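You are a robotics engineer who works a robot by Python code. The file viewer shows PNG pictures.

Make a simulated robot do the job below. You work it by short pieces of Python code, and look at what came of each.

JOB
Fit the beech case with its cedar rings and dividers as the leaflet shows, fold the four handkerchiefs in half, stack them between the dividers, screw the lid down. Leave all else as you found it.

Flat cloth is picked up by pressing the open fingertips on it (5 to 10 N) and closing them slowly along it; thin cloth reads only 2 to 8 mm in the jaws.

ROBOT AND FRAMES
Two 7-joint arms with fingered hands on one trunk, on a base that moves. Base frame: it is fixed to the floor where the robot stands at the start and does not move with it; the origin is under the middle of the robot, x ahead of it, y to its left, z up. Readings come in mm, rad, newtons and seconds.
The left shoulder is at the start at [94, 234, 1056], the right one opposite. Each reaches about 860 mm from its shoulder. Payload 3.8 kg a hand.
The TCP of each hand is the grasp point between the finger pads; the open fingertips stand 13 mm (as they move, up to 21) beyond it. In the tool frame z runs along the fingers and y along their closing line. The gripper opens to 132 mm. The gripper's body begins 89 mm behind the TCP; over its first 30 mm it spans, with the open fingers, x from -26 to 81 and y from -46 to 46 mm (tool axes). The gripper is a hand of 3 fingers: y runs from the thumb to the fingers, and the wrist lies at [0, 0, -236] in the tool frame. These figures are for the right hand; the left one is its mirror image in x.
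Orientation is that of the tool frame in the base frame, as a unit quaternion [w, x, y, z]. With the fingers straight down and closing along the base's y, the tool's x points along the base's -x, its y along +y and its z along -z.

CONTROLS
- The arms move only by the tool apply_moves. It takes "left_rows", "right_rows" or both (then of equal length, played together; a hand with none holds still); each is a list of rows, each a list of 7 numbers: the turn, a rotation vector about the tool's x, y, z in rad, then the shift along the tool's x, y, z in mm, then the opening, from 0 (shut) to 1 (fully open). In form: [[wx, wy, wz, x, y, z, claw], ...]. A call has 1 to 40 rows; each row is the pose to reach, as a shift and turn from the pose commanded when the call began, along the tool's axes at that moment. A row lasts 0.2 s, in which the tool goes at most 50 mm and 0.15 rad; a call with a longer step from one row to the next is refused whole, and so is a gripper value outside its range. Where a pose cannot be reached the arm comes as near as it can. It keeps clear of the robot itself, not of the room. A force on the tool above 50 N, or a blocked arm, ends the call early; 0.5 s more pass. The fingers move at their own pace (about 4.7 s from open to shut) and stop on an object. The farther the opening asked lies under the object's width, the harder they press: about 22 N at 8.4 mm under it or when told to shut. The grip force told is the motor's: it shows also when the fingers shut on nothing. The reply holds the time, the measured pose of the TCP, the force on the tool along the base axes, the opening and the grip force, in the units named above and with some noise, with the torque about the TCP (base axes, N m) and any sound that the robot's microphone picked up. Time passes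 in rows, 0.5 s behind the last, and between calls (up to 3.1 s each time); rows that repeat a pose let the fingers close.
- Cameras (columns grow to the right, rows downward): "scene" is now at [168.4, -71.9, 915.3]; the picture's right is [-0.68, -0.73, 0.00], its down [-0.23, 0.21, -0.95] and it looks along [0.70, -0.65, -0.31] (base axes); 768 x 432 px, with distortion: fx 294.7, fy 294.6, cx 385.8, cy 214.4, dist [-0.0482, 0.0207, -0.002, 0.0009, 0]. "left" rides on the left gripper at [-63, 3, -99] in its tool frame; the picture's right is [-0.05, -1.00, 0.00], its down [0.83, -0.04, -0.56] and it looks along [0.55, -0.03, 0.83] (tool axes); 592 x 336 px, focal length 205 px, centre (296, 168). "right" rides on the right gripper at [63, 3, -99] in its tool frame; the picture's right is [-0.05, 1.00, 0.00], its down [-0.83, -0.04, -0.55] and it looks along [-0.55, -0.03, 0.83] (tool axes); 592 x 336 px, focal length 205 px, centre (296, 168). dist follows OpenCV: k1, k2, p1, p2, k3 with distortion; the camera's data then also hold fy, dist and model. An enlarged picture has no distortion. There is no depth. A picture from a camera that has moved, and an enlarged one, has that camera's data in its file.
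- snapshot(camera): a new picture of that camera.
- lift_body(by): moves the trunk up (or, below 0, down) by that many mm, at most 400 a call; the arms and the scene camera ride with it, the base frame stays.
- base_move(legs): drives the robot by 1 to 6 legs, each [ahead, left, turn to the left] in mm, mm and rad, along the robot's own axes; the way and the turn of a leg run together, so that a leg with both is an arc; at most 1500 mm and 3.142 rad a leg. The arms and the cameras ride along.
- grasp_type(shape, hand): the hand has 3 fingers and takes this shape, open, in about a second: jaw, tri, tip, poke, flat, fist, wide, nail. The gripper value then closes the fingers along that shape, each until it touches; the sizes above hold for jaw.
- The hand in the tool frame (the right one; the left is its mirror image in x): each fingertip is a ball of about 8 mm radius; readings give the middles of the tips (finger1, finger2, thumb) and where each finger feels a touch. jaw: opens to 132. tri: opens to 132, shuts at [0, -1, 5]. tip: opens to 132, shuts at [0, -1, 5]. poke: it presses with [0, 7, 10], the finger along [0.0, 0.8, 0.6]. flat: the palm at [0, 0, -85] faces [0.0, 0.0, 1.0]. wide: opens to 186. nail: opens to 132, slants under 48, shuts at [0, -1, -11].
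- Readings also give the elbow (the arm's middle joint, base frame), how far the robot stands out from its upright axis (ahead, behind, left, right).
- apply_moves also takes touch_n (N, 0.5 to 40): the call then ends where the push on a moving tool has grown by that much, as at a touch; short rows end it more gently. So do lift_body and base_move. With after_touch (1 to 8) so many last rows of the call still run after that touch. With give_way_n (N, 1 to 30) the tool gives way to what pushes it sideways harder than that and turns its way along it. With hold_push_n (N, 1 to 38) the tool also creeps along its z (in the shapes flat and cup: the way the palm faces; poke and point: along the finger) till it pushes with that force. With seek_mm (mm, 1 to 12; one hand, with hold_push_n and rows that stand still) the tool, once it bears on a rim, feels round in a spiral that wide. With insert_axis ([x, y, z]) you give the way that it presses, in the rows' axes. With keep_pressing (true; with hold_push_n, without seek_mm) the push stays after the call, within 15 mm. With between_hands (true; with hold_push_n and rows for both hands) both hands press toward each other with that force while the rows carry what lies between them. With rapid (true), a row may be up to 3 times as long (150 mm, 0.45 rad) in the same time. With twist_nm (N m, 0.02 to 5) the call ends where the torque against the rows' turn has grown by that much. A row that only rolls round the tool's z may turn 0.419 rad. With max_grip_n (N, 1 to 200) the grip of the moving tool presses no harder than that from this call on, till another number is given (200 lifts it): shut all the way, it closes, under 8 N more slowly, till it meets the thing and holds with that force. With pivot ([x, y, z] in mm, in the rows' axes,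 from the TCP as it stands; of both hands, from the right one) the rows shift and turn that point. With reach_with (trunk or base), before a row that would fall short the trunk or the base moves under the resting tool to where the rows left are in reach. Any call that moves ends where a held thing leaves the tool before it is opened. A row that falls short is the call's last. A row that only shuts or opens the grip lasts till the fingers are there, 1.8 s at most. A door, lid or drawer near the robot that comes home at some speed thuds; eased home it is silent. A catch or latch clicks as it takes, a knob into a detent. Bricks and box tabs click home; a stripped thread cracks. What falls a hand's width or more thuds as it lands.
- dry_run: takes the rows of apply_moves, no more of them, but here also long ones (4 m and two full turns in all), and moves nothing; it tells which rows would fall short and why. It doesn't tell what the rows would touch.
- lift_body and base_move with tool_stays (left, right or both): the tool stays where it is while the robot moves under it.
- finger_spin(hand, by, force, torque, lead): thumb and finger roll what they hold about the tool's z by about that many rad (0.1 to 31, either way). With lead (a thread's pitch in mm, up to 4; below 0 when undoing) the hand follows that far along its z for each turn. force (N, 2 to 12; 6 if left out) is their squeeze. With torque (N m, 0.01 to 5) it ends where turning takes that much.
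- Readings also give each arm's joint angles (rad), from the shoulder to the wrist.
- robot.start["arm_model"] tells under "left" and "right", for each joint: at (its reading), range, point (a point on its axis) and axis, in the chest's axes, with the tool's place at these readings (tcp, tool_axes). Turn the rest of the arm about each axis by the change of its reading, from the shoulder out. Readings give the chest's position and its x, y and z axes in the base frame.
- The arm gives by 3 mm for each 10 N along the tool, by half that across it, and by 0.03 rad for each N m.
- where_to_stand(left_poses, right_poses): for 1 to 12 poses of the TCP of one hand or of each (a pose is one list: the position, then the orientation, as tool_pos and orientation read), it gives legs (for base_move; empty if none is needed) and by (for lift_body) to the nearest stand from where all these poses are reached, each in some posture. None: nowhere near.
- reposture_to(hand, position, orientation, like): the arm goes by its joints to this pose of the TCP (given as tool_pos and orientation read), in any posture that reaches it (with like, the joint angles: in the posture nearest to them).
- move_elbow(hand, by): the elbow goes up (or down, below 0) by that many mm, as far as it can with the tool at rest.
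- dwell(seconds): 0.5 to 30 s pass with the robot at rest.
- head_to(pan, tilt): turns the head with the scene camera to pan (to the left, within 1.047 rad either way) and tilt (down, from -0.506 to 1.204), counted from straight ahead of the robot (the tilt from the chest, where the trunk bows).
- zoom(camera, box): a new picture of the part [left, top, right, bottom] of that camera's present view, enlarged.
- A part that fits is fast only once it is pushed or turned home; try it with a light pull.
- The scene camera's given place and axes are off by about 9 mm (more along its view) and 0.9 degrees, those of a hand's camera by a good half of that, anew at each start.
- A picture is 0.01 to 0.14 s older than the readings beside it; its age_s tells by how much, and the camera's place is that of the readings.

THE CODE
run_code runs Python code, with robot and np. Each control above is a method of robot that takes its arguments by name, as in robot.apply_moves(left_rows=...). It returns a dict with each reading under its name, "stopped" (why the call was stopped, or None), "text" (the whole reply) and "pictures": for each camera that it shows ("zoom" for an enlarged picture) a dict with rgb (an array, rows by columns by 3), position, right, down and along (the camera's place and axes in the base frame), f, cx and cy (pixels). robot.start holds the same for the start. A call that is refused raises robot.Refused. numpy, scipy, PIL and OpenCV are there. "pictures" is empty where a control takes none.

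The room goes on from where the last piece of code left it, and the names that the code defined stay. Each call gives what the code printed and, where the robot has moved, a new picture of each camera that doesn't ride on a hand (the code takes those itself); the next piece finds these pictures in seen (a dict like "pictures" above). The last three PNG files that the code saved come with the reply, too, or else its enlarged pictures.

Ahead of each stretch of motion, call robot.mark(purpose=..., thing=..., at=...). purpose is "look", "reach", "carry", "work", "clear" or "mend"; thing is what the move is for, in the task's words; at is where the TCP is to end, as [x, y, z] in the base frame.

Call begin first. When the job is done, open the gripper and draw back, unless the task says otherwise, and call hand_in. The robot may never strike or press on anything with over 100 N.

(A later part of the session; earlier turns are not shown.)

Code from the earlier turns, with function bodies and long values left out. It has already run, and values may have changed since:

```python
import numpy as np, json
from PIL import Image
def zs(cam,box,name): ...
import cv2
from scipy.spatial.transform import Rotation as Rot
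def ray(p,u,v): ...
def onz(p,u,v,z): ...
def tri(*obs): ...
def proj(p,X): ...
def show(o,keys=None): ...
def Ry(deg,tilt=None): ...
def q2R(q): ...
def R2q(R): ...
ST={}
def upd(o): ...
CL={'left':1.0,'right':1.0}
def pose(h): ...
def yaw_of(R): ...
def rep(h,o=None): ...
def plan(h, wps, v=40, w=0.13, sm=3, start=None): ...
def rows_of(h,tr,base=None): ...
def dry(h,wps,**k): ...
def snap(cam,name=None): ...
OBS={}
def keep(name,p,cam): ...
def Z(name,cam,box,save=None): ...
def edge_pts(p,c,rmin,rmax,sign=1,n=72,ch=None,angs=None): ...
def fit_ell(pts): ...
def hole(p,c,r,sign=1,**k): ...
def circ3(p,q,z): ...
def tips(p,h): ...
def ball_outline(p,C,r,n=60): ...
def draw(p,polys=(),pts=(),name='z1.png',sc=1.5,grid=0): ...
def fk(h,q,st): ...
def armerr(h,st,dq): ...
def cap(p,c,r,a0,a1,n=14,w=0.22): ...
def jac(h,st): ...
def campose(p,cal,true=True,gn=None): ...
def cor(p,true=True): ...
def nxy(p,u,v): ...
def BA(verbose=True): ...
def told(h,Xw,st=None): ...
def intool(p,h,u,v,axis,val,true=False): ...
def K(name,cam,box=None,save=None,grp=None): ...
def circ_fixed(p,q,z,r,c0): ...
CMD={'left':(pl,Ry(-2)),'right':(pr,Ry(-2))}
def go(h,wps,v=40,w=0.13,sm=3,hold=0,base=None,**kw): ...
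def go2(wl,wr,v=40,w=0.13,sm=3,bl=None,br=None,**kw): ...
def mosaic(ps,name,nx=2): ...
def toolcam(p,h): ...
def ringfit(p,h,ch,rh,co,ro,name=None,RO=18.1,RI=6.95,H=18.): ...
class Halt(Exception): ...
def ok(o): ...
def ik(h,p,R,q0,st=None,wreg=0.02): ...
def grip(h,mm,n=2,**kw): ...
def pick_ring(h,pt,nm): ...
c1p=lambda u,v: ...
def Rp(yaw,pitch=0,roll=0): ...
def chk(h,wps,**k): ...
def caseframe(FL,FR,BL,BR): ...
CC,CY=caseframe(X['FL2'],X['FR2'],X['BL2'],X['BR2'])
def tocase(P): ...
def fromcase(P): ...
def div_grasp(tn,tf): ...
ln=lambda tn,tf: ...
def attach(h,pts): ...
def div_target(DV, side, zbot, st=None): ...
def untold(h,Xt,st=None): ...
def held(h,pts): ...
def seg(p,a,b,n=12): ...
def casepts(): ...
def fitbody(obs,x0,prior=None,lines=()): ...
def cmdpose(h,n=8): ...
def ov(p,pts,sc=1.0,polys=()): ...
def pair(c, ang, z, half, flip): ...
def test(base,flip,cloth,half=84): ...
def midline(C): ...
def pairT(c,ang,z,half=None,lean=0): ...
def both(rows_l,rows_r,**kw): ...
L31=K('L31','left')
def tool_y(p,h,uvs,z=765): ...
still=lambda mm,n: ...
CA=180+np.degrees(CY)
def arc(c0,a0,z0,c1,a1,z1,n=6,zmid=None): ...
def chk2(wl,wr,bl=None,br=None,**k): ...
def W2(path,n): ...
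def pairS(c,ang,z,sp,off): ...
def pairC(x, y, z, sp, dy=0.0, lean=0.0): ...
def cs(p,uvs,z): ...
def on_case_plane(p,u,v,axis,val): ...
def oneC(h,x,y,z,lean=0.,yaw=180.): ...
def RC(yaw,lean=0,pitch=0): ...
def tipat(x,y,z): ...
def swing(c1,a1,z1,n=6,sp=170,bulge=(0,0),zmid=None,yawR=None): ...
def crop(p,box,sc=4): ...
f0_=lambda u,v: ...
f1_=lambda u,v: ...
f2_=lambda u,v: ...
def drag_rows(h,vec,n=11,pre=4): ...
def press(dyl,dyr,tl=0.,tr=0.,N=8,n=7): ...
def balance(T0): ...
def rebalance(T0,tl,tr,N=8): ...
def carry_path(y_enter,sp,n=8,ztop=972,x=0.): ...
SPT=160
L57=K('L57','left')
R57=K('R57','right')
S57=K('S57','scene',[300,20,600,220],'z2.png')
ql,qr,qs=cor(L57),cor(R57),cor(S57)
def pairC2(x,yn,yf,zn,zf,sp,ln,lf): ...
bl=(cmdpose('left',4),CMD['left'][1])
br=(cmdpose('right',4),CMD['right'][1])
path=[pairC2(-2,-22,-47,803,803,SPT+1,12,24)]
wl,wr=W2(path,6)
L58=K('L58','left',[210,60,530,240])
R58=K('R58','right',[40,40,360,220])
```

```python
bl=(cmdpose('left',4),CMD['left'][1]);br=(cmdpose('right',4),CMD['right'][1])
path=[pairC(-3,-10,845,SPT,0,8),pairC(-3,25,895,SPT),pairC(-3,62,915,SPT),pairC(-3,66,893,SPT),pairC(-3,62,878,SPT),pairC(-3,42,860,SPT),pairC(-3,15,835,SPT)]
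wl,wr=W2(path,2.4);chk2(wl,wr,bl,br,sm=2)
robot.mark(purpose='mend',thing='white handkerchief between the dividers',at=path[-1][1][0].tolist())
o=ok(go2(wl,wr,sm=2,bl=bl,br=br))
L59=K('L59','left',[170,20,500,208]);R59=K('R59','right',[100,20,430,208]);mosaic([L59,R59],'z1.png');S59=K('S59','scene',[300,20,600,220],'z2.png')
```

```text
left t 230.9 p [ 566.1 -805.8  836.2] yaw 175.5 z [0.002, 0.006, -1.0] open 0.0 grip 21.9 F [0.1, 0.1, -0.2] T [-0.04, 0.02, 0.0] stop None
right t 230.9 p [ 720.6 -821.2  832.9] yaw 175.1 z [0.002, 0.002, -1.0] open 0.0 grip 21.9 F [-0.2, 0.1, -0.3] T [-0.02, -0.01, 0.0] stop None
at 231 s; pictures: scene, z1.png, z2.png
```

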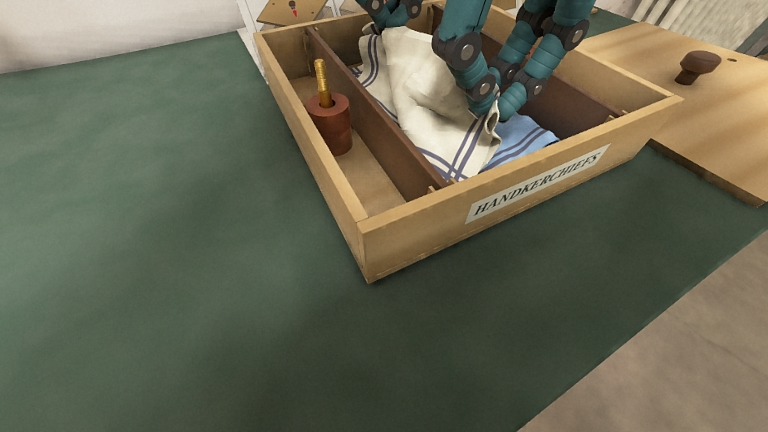

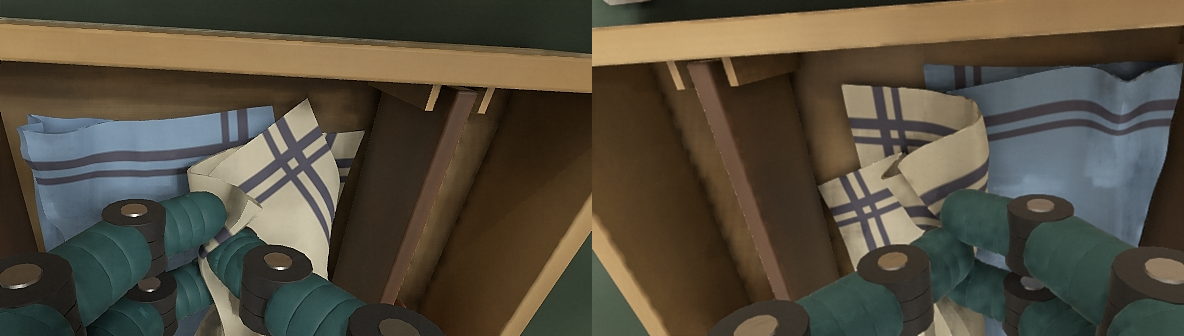

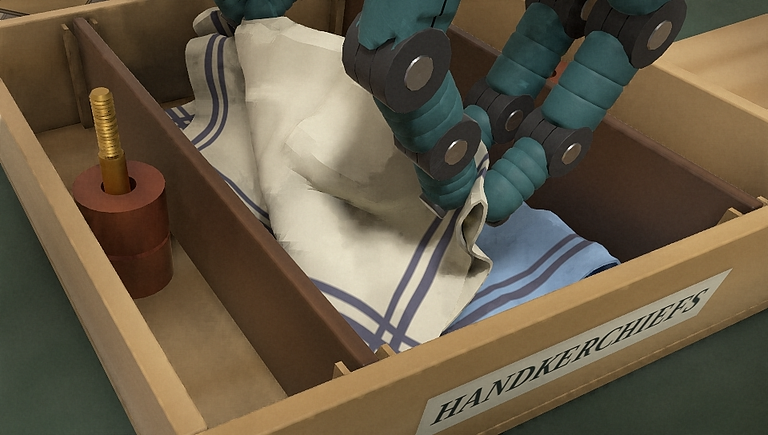

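```python
print('near top',cs(L59,[(307,97)],778),'near bottom',cs(L59,[(364,131)],771),'far top',cs(R59,[(226,184)],776),'far bottom',cs(R59,[(250,85)],772))
print('blue near',cs(L59,[(272,107),(18,127)],773),'blue far',cs(R59,[(331,65),(586,65)],772))
```

```text
near top [array([-120.9,   48.4,  778. ])] near bottom [array([-108.1,   76.1,  771. ])] far top [array([ 80.3,  70.2, 776. ])] far bottom [array([118. ,  52.6, 772. ])]
blue near [array([-115.8,   36.2,  773. ]), array([-103. ,  -66.4,  773. ])] blue far [array([122.9,  20.6, 772. ]), array([117.4, -74.6, 772. ])]
at 231 s; pictures: none, as the robot has not moved
```

```python
bl=(cmdpose('left',4),CMD['left'][1]);br=(cmdpose('right',4),CMD['right'][1])
path=[pairC(-1,-10,816,SPT+4,0,4),pairC(0,-29,803,SPT+7,0,8)]
wl,wr=W2(path,2.8);chk2(wl,wr,bl,br,sm=2)
robot.mark(purpose='carry',thing='white handkerchief between the dividers',at=path[-1][1][0].tolist())
o=ok(go2(wl,wr,sm=2,bl=bl,br=br))
L60=K('L60','left',[190,40,520,228]);R60=K('R60','right',[70,40,400,228]);mosaic([L60,R60],'z1.png');S60=K('S60','scene',[300,20,600,220],'z2.png')
```

```text
left t 233.0 p [ 562.4 -849.6  804.5] yaw 175.4 z [-0.012, -0.139, -0.99] open 0.0 grip 22.4 F [1.2, 0.1, -0.3] T [-0.06, 0.04, -0.01] stop None
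right t 233.0 p [ 723.7 -865.5  801.6] yaw 175.0 z [-0.008, -0.141, -0.99] open 0.0 grip 22.4 F [-1.1, -0.2, 0.0] T [0.06, 0.0, 0.0] stop None
at 233 s; pictures: scene, z1.png, z2.png
```

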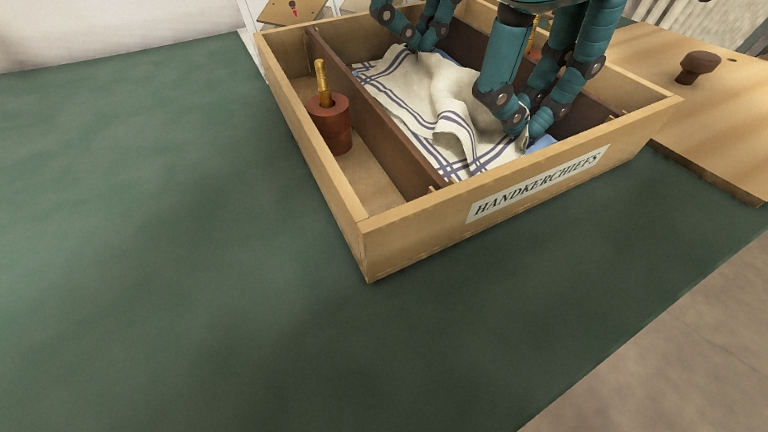

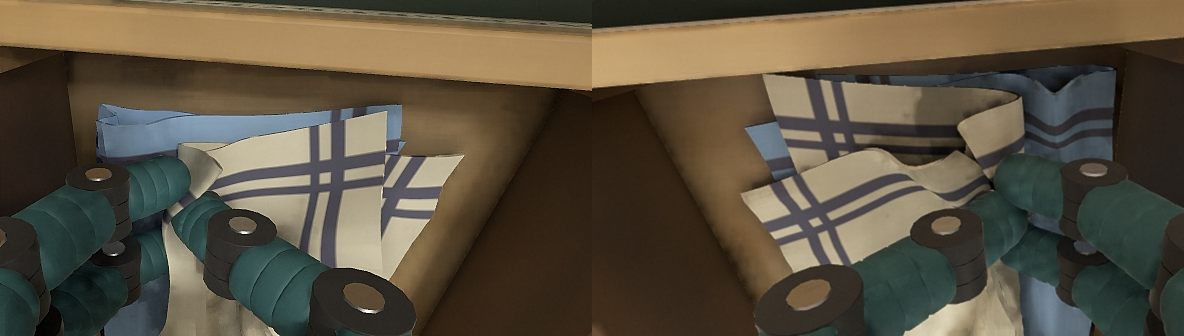

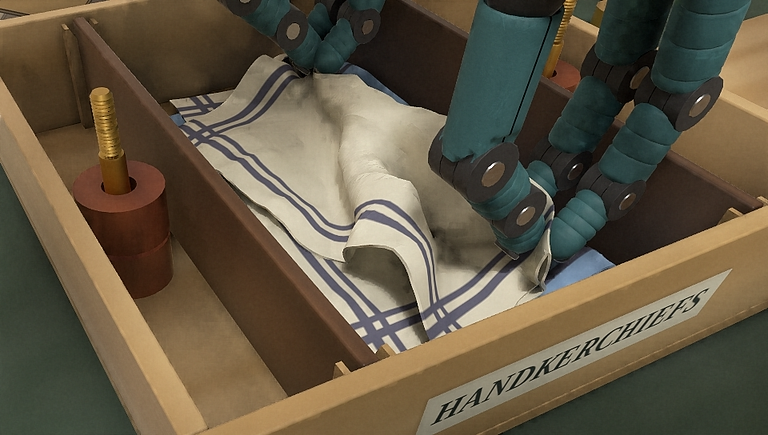

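```python
def pairP(c,ang,z,sp,pitch=0.,st=None):
    d=np.array([np.cos(np.radians(ang)),np.sin(np.radians(ang)),0]);c=np.array([c[0],c[1],z],float)
    R=Rot.from_euler('z',ang-90,degrees=True).as_matrix()@Rot.from_euler('y',-pitch,degrees=True).as_matrix()@Ry(90)
    return (told('left',c+sp/2*d,st),R),(told('right',c-sp/2*d,st),R)
bl=(cmdpose('left',4),CMD['left'][1]);br=(cmdpose('right',4),CMD['right'][1])
path=[pairC(-3,5,850,162,0,4),pairC(-3,30,915,160),pairC(-3,35,968,160)]
A0=fromcase([-3,35,0]);c1_=np.array([620,-522.]);stT=L31['st']
for f in np.linspace(0,1,7)[1:]:
    a_=pairP(A0[:2]*(1-f)+c1_*f,CA+(86-CA)*f,970-55*max(0,(f-.66)/.34),160,25*max(0,(f-.5)*2),stT);b_=pairP(A0[:2]*(1-f)+c1_*f,CA+(86-CA)*f,970-55*max(0,(f-.66)/.34),160,25*max(0,(f-.5)*2))
    path.append(tuple((a_[i][0]*f+b_[i][0]*(1-f),a_[i][1]) for i in(0,1)))
path.append(pairP(c1_,86,885,160,25,stT))
wl,wr=W2(path,2.6);chk2(wl,wr,bl,br)
robot.mark(purpose='mend',thing='white handkerchief back to the table',at=path[-1][1][0].tolist())
o=ok(go2(wl,wr,bl=bl,br=br));show(o,['joint a'])
L61=K('L61','left');R61=K('R61','right');mosaic([L61,R61],'z1.png');S61=K('S61','scene')
```

```text
Traceback (most recent call last):
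  File "code115", line 13, in <module>
    wl,wr=W2(path,2.6);chk2(wl,wr,bl,br)
                       ~~~~^^^^^^^^^^^^^
  File "code73", line 6, in chk2
    if 'fall short' in t: raise Halt(t)
                          ^^^^^^^^^^^^^
Halt: left hand would fall short: row 23, 24, 25, 26, 27, 28, 29 (row 23: joint 1, 4 at its end (1 is at the shoulder); short by 11.0 mm and 0.052 rad; the last pose is in reach with the trunk moved by 50.0 mm; with reach_with the robot looks for a place from which the rows are in reach)
left fingertips at the last pose, as now bent (base frame): [[623.0, -427.0, 878.0], [624.0, -451.0, 879.0], [632.0, -440.0, 883.0]]
right fingertips at the last pose, as now bent (base frame): [[610.0, -614.0, 878.0], [612.0, -590.0, 879.0], [617.0, -603.0, 884.0]]
at 233 s; pictures: scene
```

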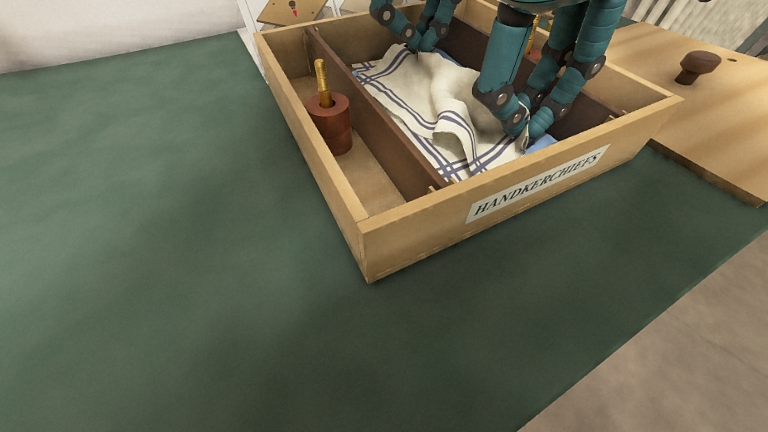

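```python
path=[pairC(-3,5,850,162,0,4),pairC(-3,30,915,160),pairC(-3,35,968,160)]
c1_=np.array([665,-527.]);PT=20
for f in np.linspace(0,1,7)[1:]:
    args=(A0[:2]*(1-f)+c1_*f,CA+(86-CA)*f,970-55*max(0,(f-.66)/.34),160,PT*max(0,(f-.5)*2))
    a_=pairP(*args,stT);b_=pairP(*args)
    path.append(tuple((a_[i][0]*f+b_[i][0]*(1-f),a_[i][1]) for i in(0,1)))
path.append(pairP(c1_,86,885,160,PT,stT))
wl,wr=W2(path,2.6);chk2(wl,wr,bl,br)
robot.mark(purpose='mend',thing='white handkerchief back to the table',at=path[-1][1][0].tolist())
o=ok(go2(wl,wr,bl=bl,br=br));show(o,['joint a'])
L61=K('L61','left');R61=K('R61','right');mosaic([L61,R61],'z1.png');S61=K('S61','scene')
```

```text
left t 238.4 p [ 660.  -462.3  923.7] yaw 91.9 z [0.305, 0.008, -0.952] open 0.0 grip 21.4 F [0.2, 0.0, -0.2] T [-0.05, 0.05, 0.03] stop stopped in row 25 (right hand): the held thing left the tool; the commanded pose is now the measured one
right t 238.4 p [ 665.7 -624.4  922.7] yaw 91.5 z [0.306, 0.011, -0.952] open 0.0 grip 10.2 F [-0.6, 0.0, -0.4] T [0.01, -0.12, 0.0] stop stopped in row 25 (right hand): the held thing left the tool; the commanded pose is now the measured one
    {'stopped in row 25 (right hand)': 'the held thing left the tool; the commanded pose is now the measured one'}
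Traceback (most recent call last):
  File "code116", line 11, in <module>
    o=ok(go2(wl,wr,bl=bl,br=br));show(o,['joint a'])
  File "code30", line 5, in ok
    if o['stopped'] is not None or bad: raise Halt(str(o['stopped'])+str([(k,o[k]) for k in bad]))
                                        ^^^^^^^^^^^^^^^^^^^^^^^^^^^^^^^^^^^^^^^^^^^^^^^^^^^^^^^^^^
Halt: stopped in row 25 (right hand): the held thing left the tool; the commanded pose is now the measured one[]
at 238 s; pictures: scene
```

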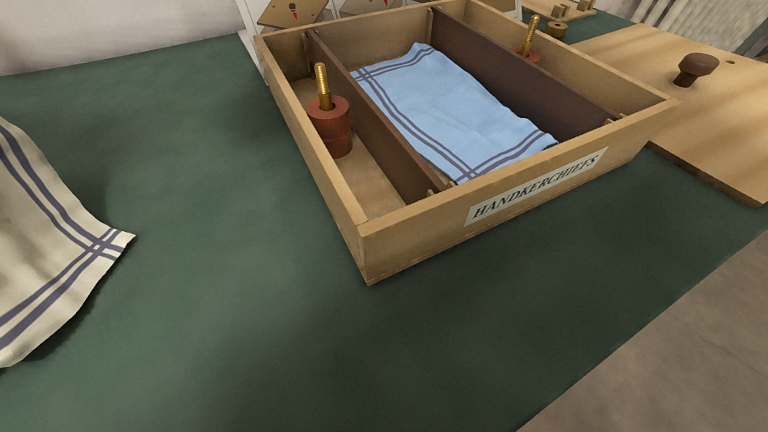

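```python
robot.mark(purpose='look',thing='white handkerchief',at=ST['left_tool_pos'])
o=upd(robot.head_to(pan=0.2,tilt=0.8))
L61=K('L61','left');R61=K('R61','right');mosaic([L61,R61],'z1.png');S61=K('S61','scene')
```

```text
at 240 s; pictures: scene, z1.png
```

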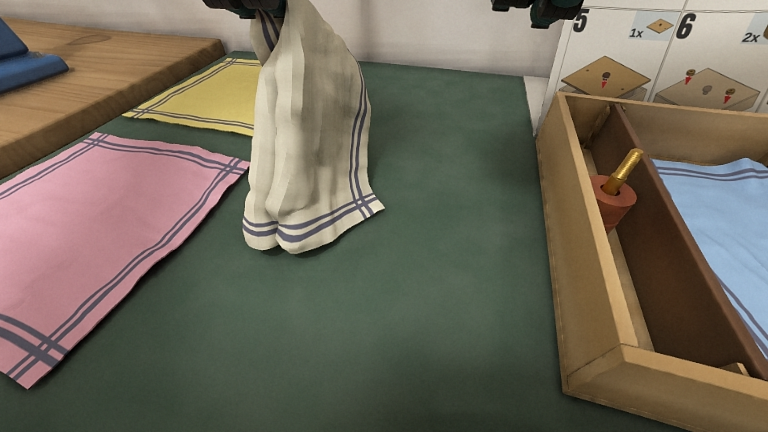

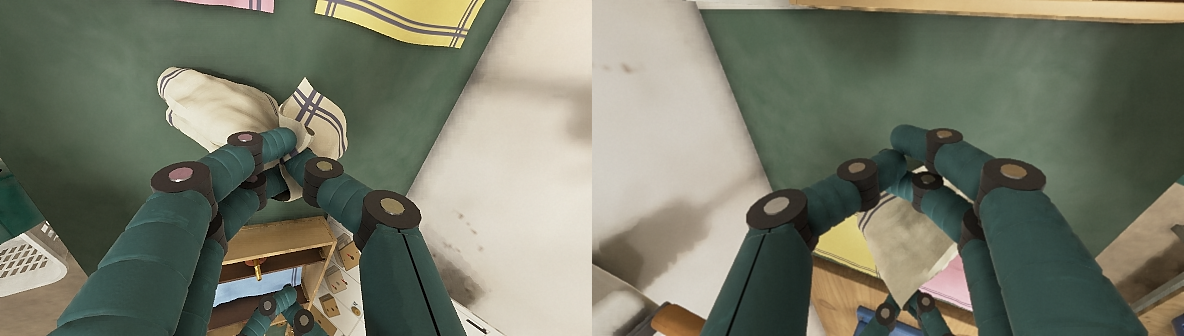

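```python
S61a=K('S61a','scene',[190,0,440,270],'z1.png');L61a=K('L61a','left',[140,50,370,220]);R61a=K('R61a','right',[240,175,400,320]);mosaic([L61a,R61a],'z2.png')
q=cor(S61);print([onz(q,*uv,763) for uv in((385,208),(297,253),(262,250),(244,235))])
```

```text
[array([ 644.5, -546.7,  763. ]), array([ 579.7, -486.3,  763. ]), array([ 576.6, -456.5,  763. ]), array([ 588.2, -433.3,  763. ])]
at 240 s; pictures: z1.png, z2.png
```

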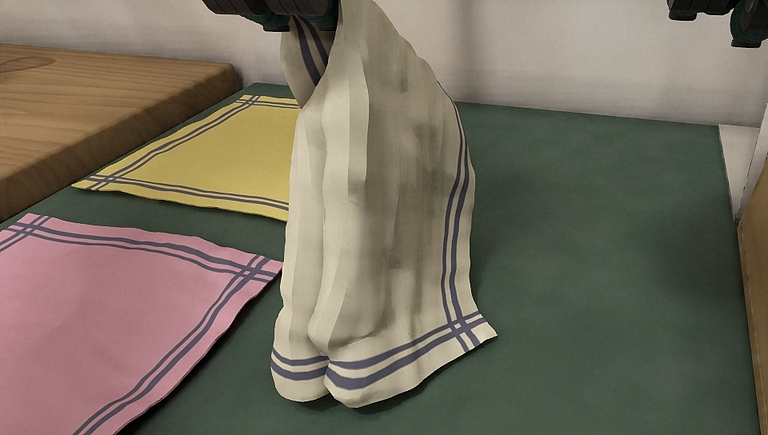

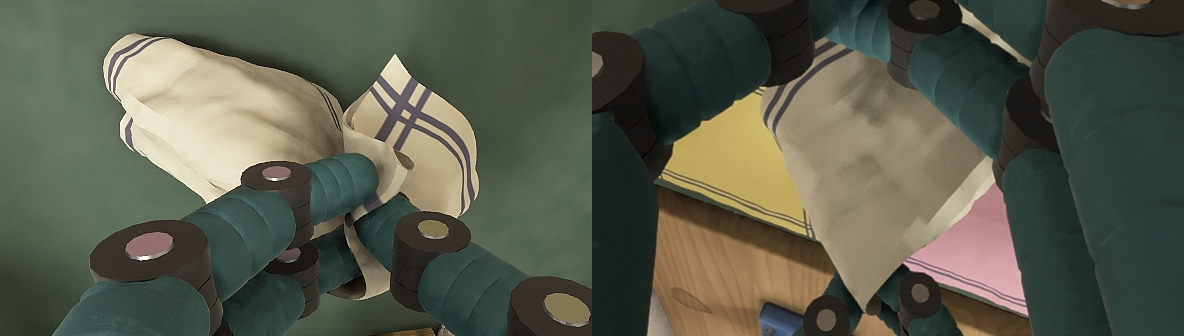

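```python
wl=[dict(p=told('left',[650,-500,955]),R=Rp(45,8),n=5),dict(p=told('left',[640,-531,962]),R=Ry(-3),n=6),dict(p=told('left',[662,-532,932]),n=2.5),dict(p=told('left',[702,-534,888]),n=3),dict(p=told('left',[750,-537,836]),n=3.5),dict(p=told('left',[788,-539,798]),n=3),dict(p=told('left',[803,-540,789]),n=2)]
wr=[dict(p=[610,-725,945],R=Ry(86),o=36,v=28)]
chk2(wl,wr,sm=2)
robot.mark(purpose='mend',thing='lay the white handkerchief out flat',at=wl[-1]['p'].tolist())
o=ok(go2(wl,wr,sm=2))
L62=K('L62','left');R62=K('R62','right');mosaic([L62,R62],'z1.png');S62=K('S62','scene')
```

```text
left t 246.3 p [ 804.1 -537.1  789.8] yaw -2.9 z [0.0, 0.004, -1.0] open 0.0 grip 22.0 F [0.0, 0.0, -0.1] T [-0.02, 0.04, 0.04] stop None
right t 246.3 p [ 609.8 -724.6  944.9] yaw 85.9 z [0.002, 0.004, -1.0] open 37.1 grip 0.0 F [0.0, 0.1, -0.1] T [-0.01, 0.0, 0.0] stop None
at 246 s; pictures: scene, z1.png
```

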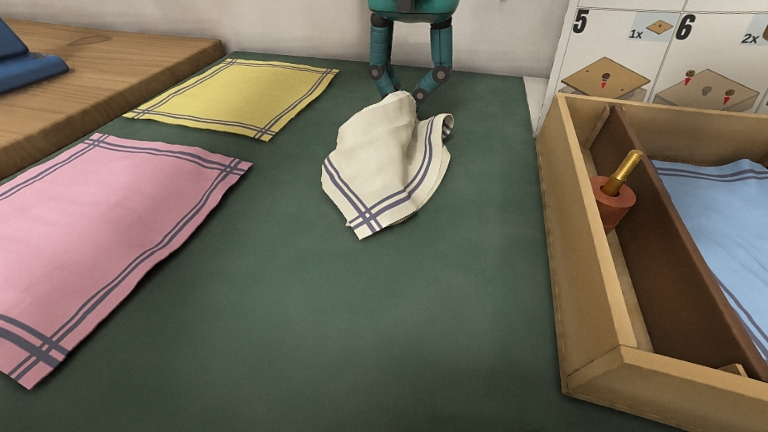

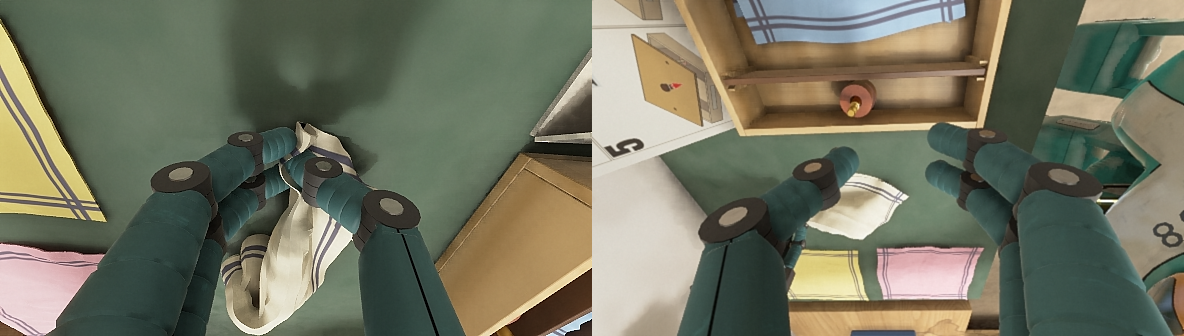

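```python
S62a=K('S62a','scene',[290,75,480,250],'z1.png');L62a=K('L62a','left',[200,105,400,336]);R62a=K('R62a','right',[190,160,330,255]);mosaic([L62a,R62a],'z2.png')
S62b=K('S62b','scene',[315,170,425,245],'z3.png')
```

```text
at 246 s; pictures: z1.png, z2.png, z3.png
```

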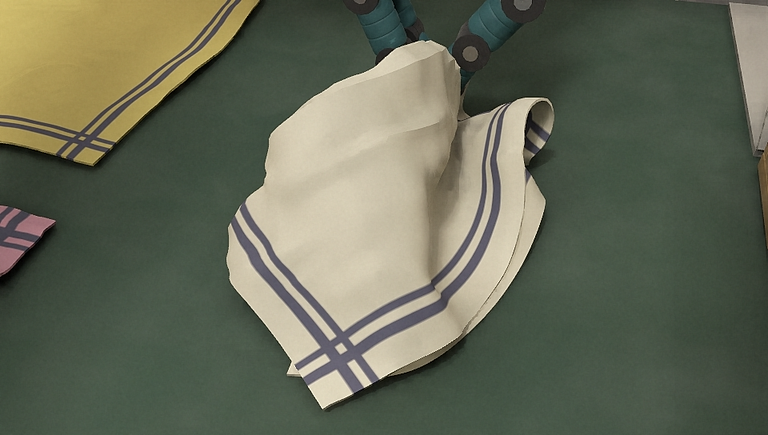

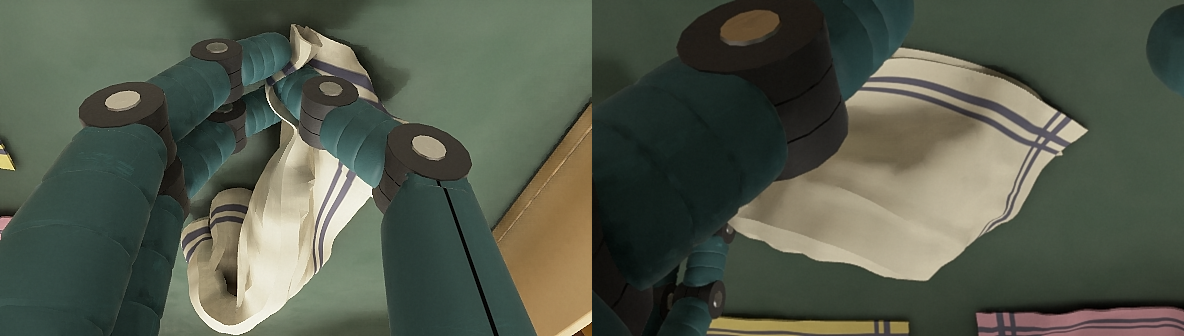

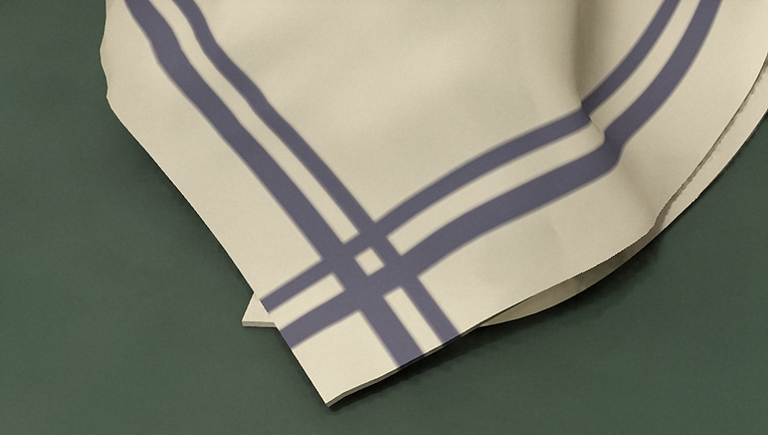

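```python
qs,qr=cor(S62b),cor(R62a)
print('A',tri((qs,328,404),(qr,497,131)),'D',tri((qs,243,325),(qr,471,154)))
for n,uv,z in [('A',(328,404),764),('D',(243,325),762),('D hem',(275,326),762),('hem out',(480,324),762),('hem2',(560,300),762),('top side',(262,305),766),('top side2',(110,97),770),('top hem',(450,343),766),('top hem2',(660,222),768)]: print(n,onz(qs,*uv,z))
q=cor(S62a);print('B loop',tri((q,545,100),(cor(L62a),378,110)),[onz(q,540,100,z) for z in(785,795,805)],'bottom hem',onz(q,545,200,762))
```

```text
A (array([ 603.2, -534. ,  763.6]), [0.7, 0.7]) D (array([ 617.9, -516.5,  760.4]), [0.9, 0.9])
A [ 603.6 -533.6  764. ]
D [ 617.5 -516.3  762. ]
D hem [ 618.3 -521.2  762. ]
hem out [ 624.9 -552.   762. ]
hem2 [ 632.2 -563.3  762. ]
top side [ 618.7 -519.4  766. ]
top side2 [ 655.3 -482.6  770. ]
top hem [ 616.9 -549.   766. ]
top hem2 [ 646.3 -576.7  768. ]
B loop (array([ 788.2, -589.3,  785.9]), [7.1, 7.1]) [array([ 794.1, -593.9,  785. ]), array([ 774.8, -593.4,  795. ]), array([ 755.5, -592.9,  805. ])] bottom hem [ 744.6 -602.4  762. ]
at 246 s; pictures: none, as the robot has not moved
```

```python
print(pose('left'), pose('right'), CL)
```

```text
(array([ 804.1, -537.1,  789.8]), array([[-1.,  0.,  0.],
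       [ 0.,  1.,  0.],
       [ 0.,  0., -1.]])) (array([ 609.8, -724.6,  944.9]), array([[-0.1, -1. ,  0. ],
       [-1. ,  0.1,  0. ],
       [-0. , -0. , -1. ]])) {'left': 0.0, 'right': 0.2727272727272727}
at 246 s; pictures: none, as the robot has not moved
```

```python
s=robot.snapshot(camera='scene')['pictures']['scene']
l=robot.snapshot(camera='left')['pictures']['left']
r=robot.snapshot(camera='right')['pictures']['right']
Image.fromarray(cv2.resize(s['rgb'],None,fx=2,fy=2,interpolation=cv2.INTER_CUBIC)).save('a.png')
Image.fromarray(cv2.resize(l['rgb'],None,fx=2,fy=2,interpolation=cv2.INTER_CUBIC)).save('b.png')
Image.fromarray(cv2.resize(r['rgb'],None,fx=2,fy=2,interpolation=cv2.INTER_CUBIC)).save('c.png')
```

```text
(name, cam, box=None, save=None, grp=None)
at 246 s; pictures: a.png, b.png, c.png
```

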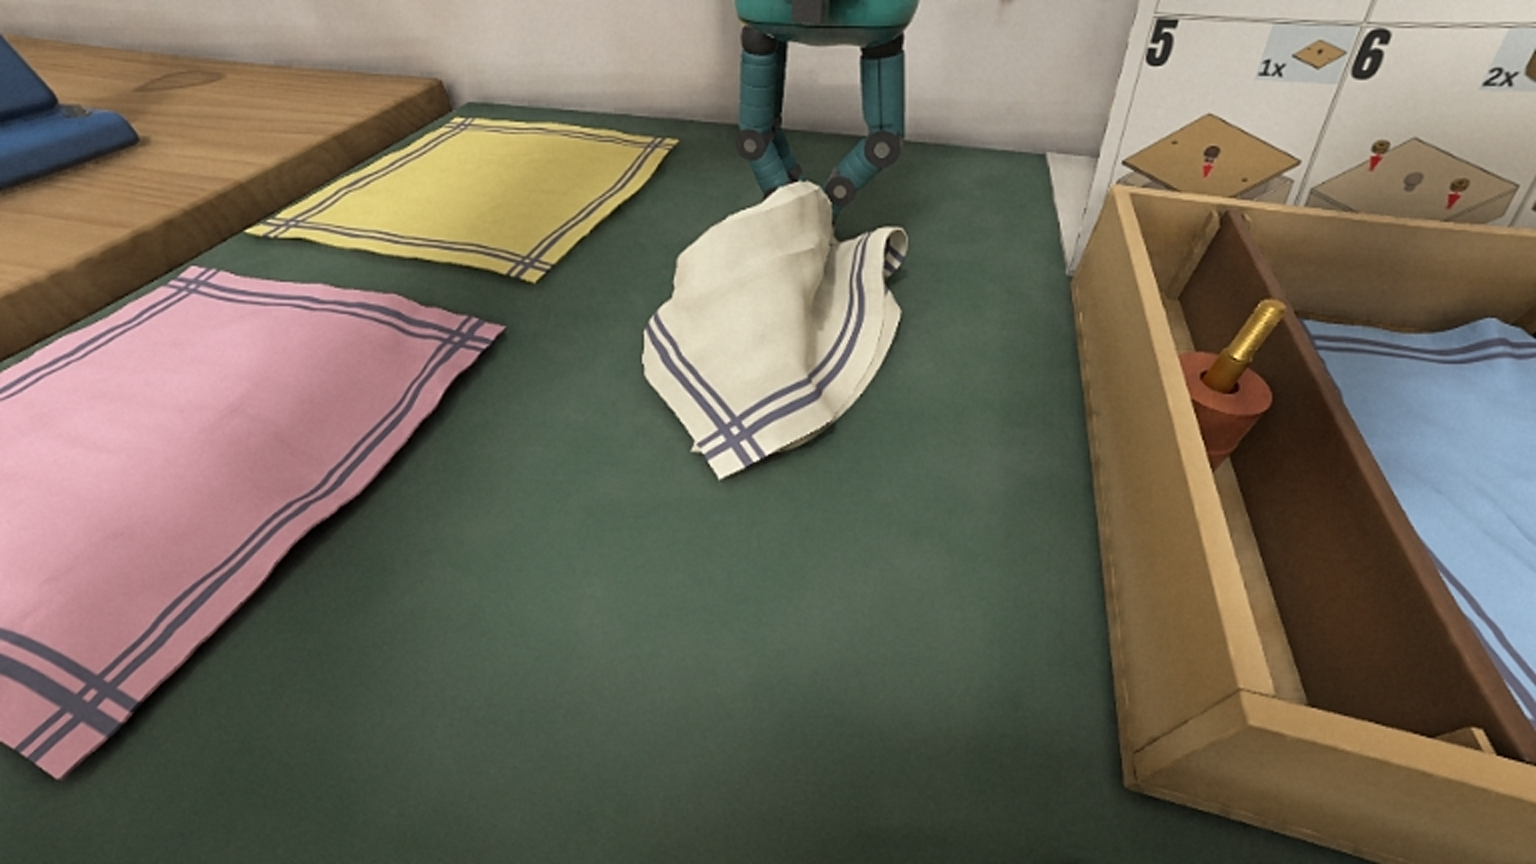

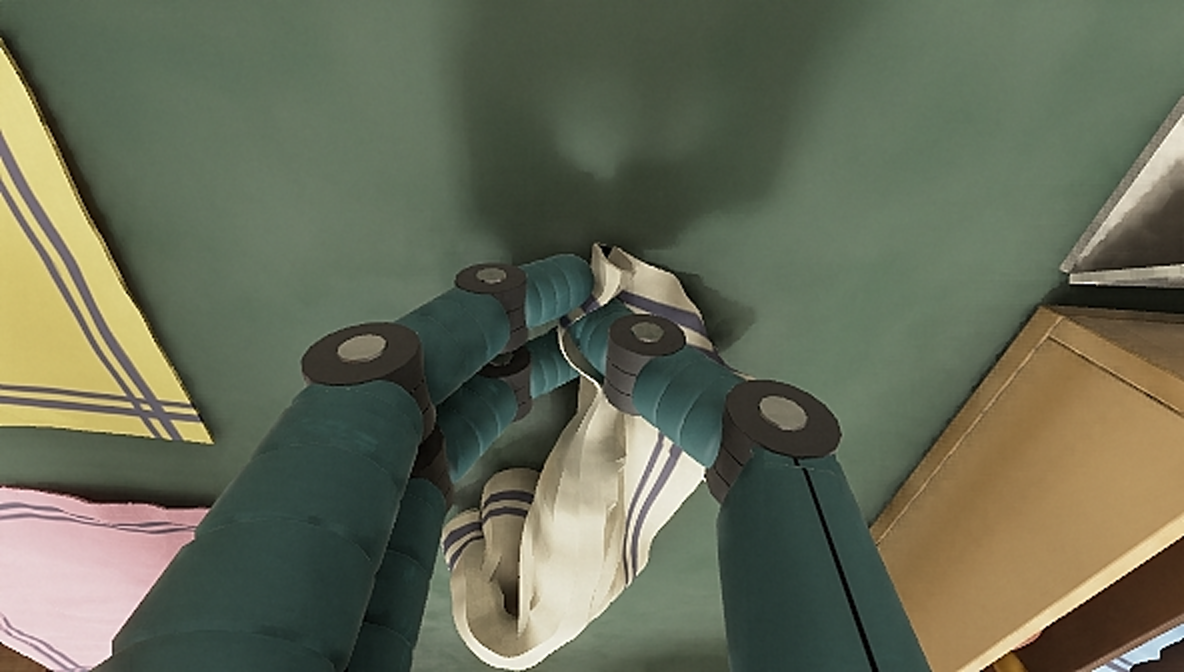

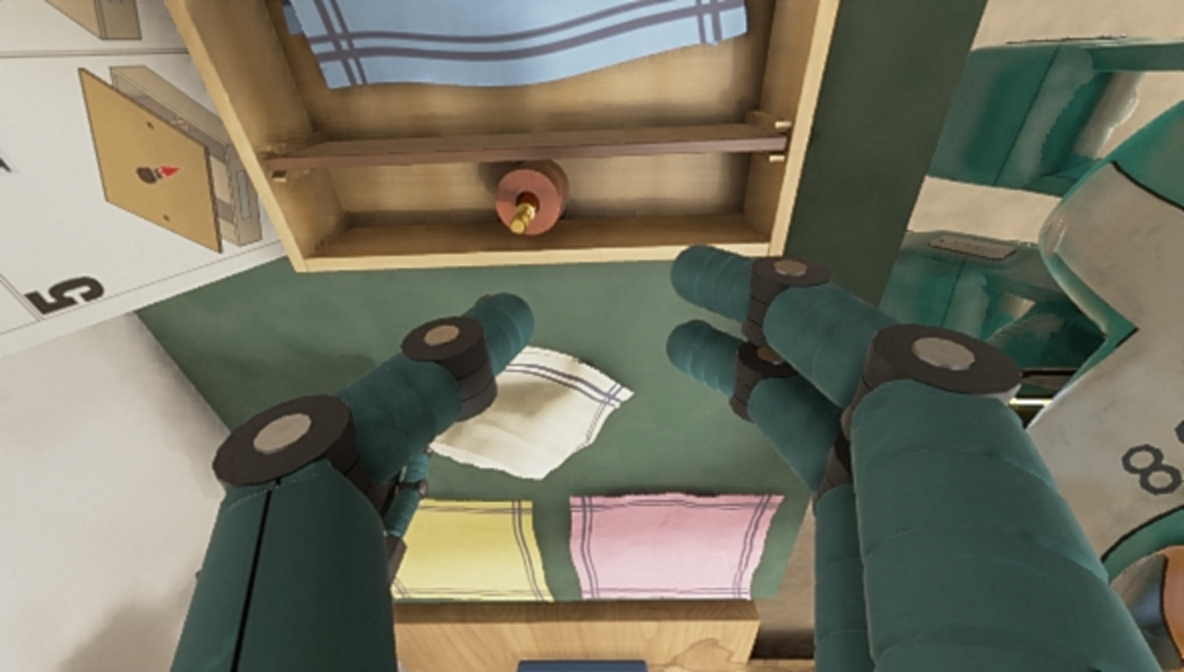

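```python
z1=K('wz1','scene',(290,60,490,260),save='a.png')
z2=K('wz2','left',(200,100,400,336),save='b.png')
import glob,os
print(sorted(glob.glob('*.png'))[:80], os.getcwd())
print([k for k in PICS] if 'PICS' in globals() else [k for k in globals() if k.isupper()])
```

```text
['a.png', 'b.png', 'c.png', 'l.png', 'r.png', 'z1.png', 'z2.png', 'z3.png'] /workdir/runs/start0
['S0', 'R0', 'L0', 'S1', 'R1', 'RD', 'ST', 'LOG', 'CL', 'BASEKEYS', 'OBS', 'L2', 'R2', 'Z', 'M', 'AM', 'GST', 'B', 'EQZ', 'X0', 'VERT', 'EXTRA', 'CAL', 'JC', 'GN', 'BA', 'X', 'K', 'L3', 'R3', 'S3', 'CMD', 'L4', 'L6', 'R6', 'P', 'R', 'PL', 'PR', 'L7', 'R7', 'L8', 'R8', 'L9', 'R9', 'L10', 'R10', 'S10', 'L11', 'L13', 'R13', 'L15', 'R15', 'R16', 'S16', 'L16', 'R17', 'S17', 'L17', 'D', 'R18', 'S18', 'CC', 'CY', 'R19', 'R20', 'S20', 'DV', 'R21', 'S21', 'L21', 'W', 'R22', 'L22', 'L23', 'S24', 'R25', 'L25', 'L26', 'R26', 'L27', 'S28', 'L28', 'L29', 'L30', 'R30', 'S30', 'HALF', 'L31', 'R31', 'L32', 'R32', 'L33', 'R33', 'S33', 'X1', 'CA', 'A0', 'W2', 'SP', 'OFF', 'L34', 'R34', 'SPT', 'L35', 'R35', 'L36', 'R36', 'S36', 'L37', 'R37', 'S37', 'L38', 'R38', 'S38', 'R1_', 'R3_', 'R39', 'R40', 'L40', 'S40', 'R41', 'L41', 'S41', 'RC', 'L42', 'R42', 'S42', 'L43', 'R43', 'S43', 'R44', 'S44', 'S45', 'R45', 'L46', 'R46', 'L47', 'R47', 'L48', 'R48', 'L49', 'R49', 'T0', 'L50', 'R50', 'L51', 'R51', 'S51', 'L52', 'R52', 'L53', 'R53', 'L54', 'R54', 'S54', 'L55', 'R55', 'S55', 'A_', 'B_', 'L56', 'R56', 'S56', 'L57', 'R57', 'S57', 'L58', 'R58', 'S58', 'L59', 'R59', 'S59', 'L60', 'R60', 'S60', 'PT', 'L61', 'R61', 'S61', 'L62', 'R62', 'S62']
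at 246 s; pictures: a.png, b.png
```

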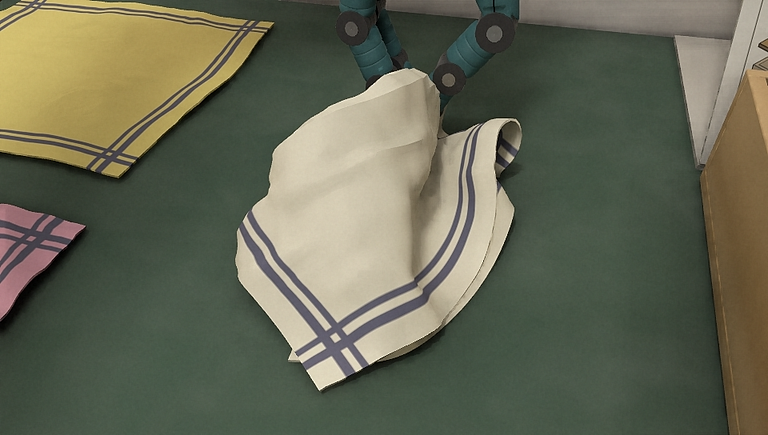

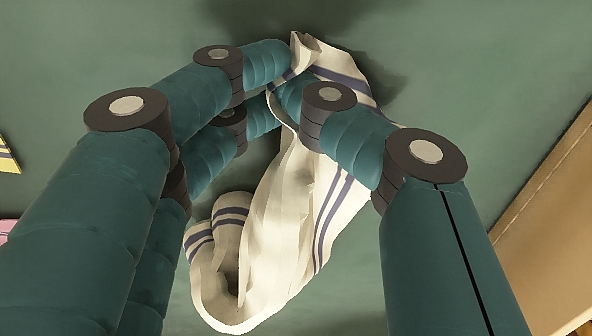

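```python
mosaic([S59,S60,S61,S62],'a.png');mosaic([R59,R60,R61,R62,L60,L61],'b.png')
print([(k,OBS[k].get('cam') if isinstance(OBS[k],dict) else None) for k in list(OBS)[-30:]])
```

```text
[('S56', 'scene'), ('L57', 'left'), ('R57', 'right'), ('S57', 'scene'), ('L57a', 'left'), ('R57a', 'right'), ('L58', 'left'), ('R58', 'right'), ('S58', 'scene'), ('L59', 'left'), ('R59', 'right'), ('S59', 'scene'), ('L60', 'left'), ('R60', 'right'), ('S60', 'scene'), ('L61', 'left'), ('R61', 'right'), ('S61', 'scene'), ('S61a', 'scene'), ('L61a', 'left'), ('R61a', 'right'), ('L62', 'left'), ('R62', 'right'), ('S62', 'scene'), ('S62a', 'scene'), ('L62a', 'left'), ('R62a', 'right'), ('S62b', 'scene'), ('wz1', 'scene'), ('wz2', 'left')]
at 246 s; pictures: a.png, b.png
```

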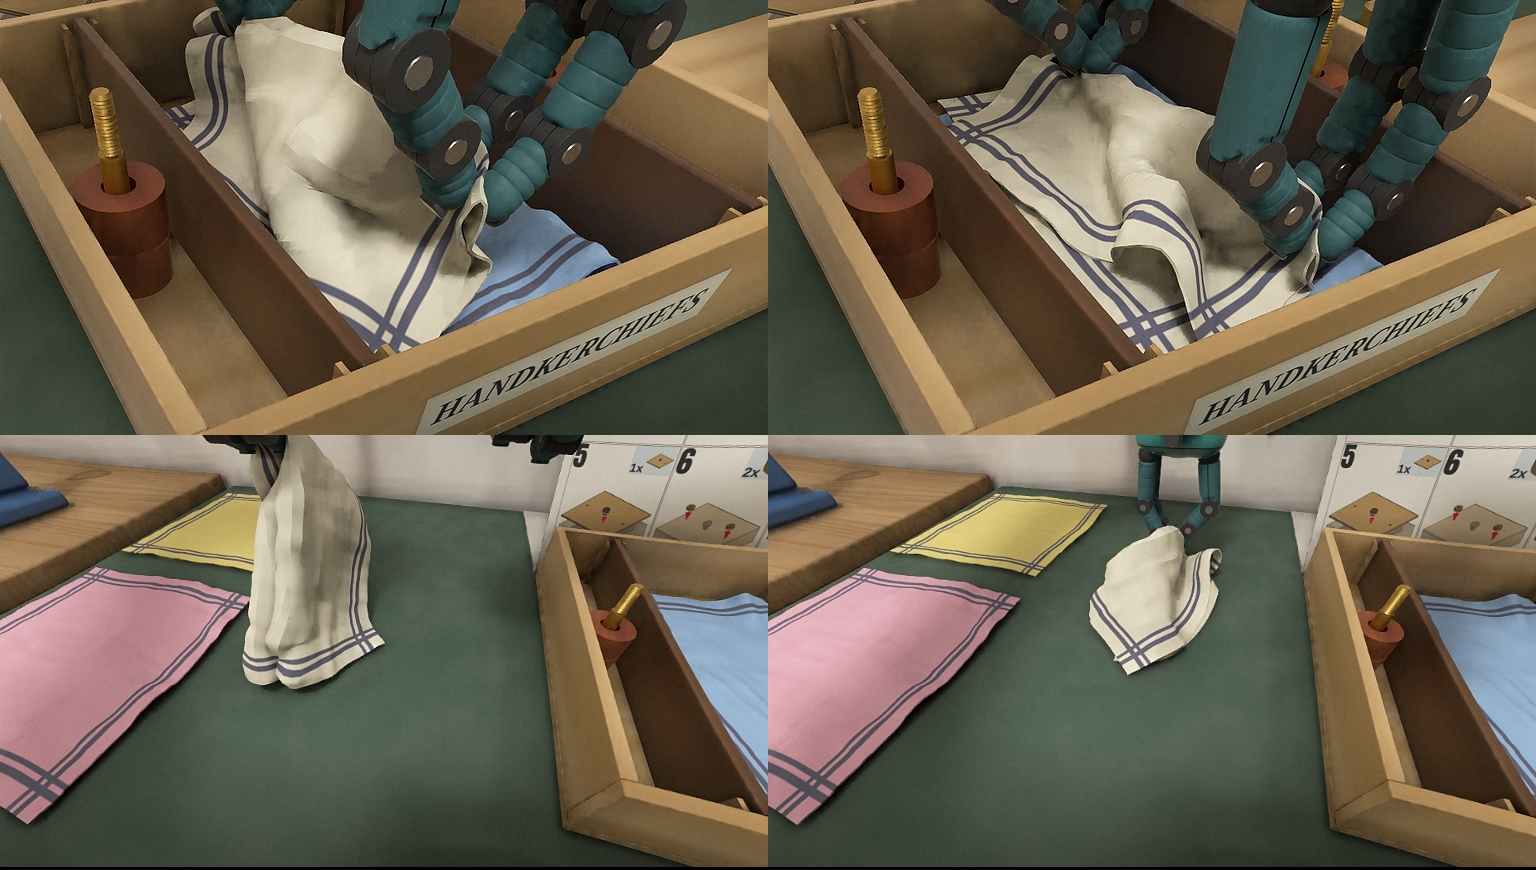

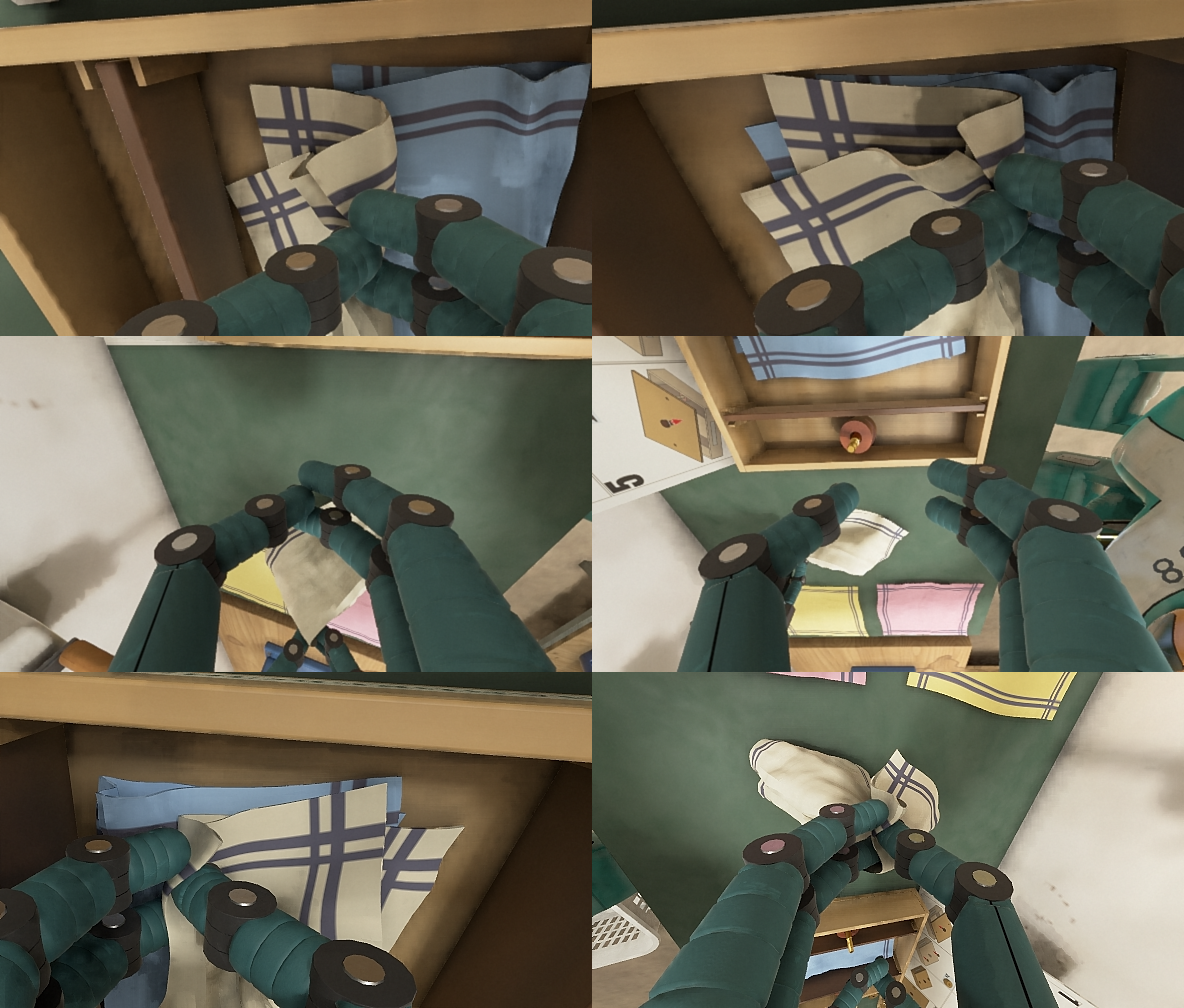

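```python
robot.mark(purpose='mend',thing='white handkerchief: take its top far corner to open it',at=[788,-570,850])
p0,R0_=pose('left')
w=[dict(p=p0,o=20,n=3),dict(p=p0+[0,0,45],o=24,v=20),dict(p=[788,-570,850],R=Ry(90),o=44,w=0.14)]
chk('left',w)
ok(go('left',w))
S63=K('S63','scene',(290,60,490,260),save='a.png');L63=K('L63','left');L63a=K('L63a','left',(180,60,420,300),save='b.png');R63=K('R63','right',(150,130,350,260),save='c.png')
```

```text
left t 251.4 p [ 788.7 -570.   849.4] yaw 89.8 z [-0.001, -0.004, -1.0] open 44.1 grip 0.2 F [0.2, -0.1, -0.2] T [-0.01, 0.05, 0.02] stop None
at 251 s; pictures: scene, a.png, b.png, c.png
```

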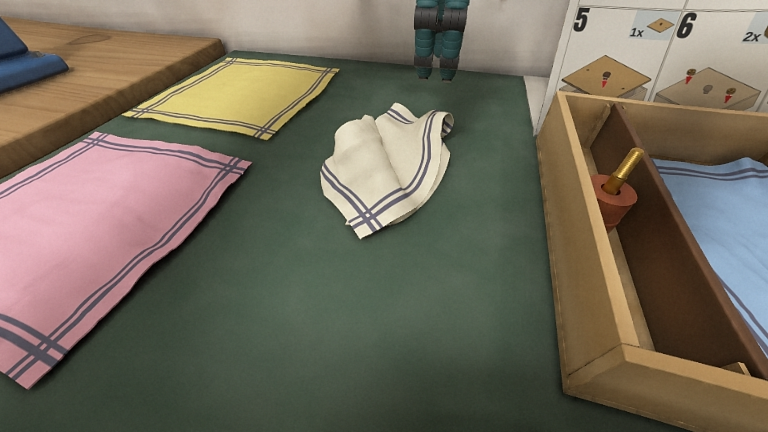

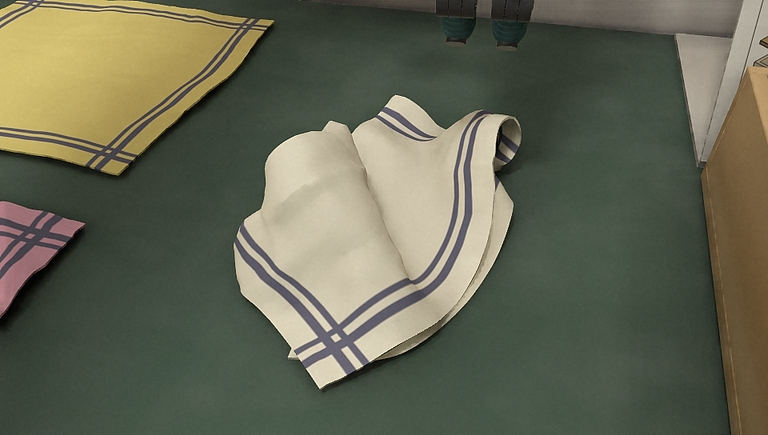

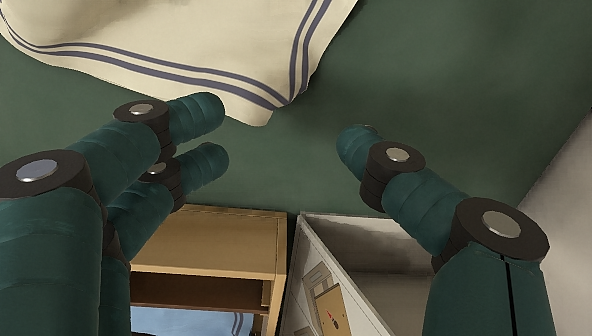

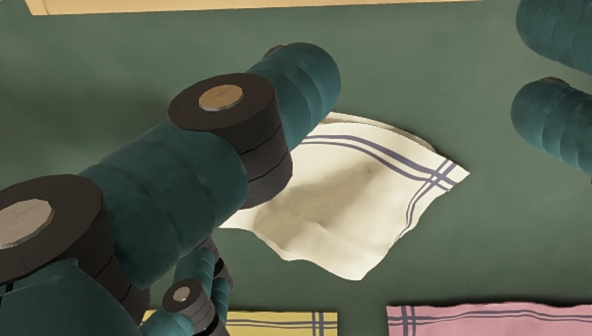

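```python
S63a=K('S63a','scene',(380,85,480,165));L63b=K('L63b','left',(220,40,380,150))
draw(S63a,name='a.png',sc=1.5,grid=50);draw(L63b,name='b.png',sc=2,grid=50);draw(L63,name='c.png',sc=2,grid=50)
```

```text
at 251 s; pictures: a.png, b.png, c.png
```

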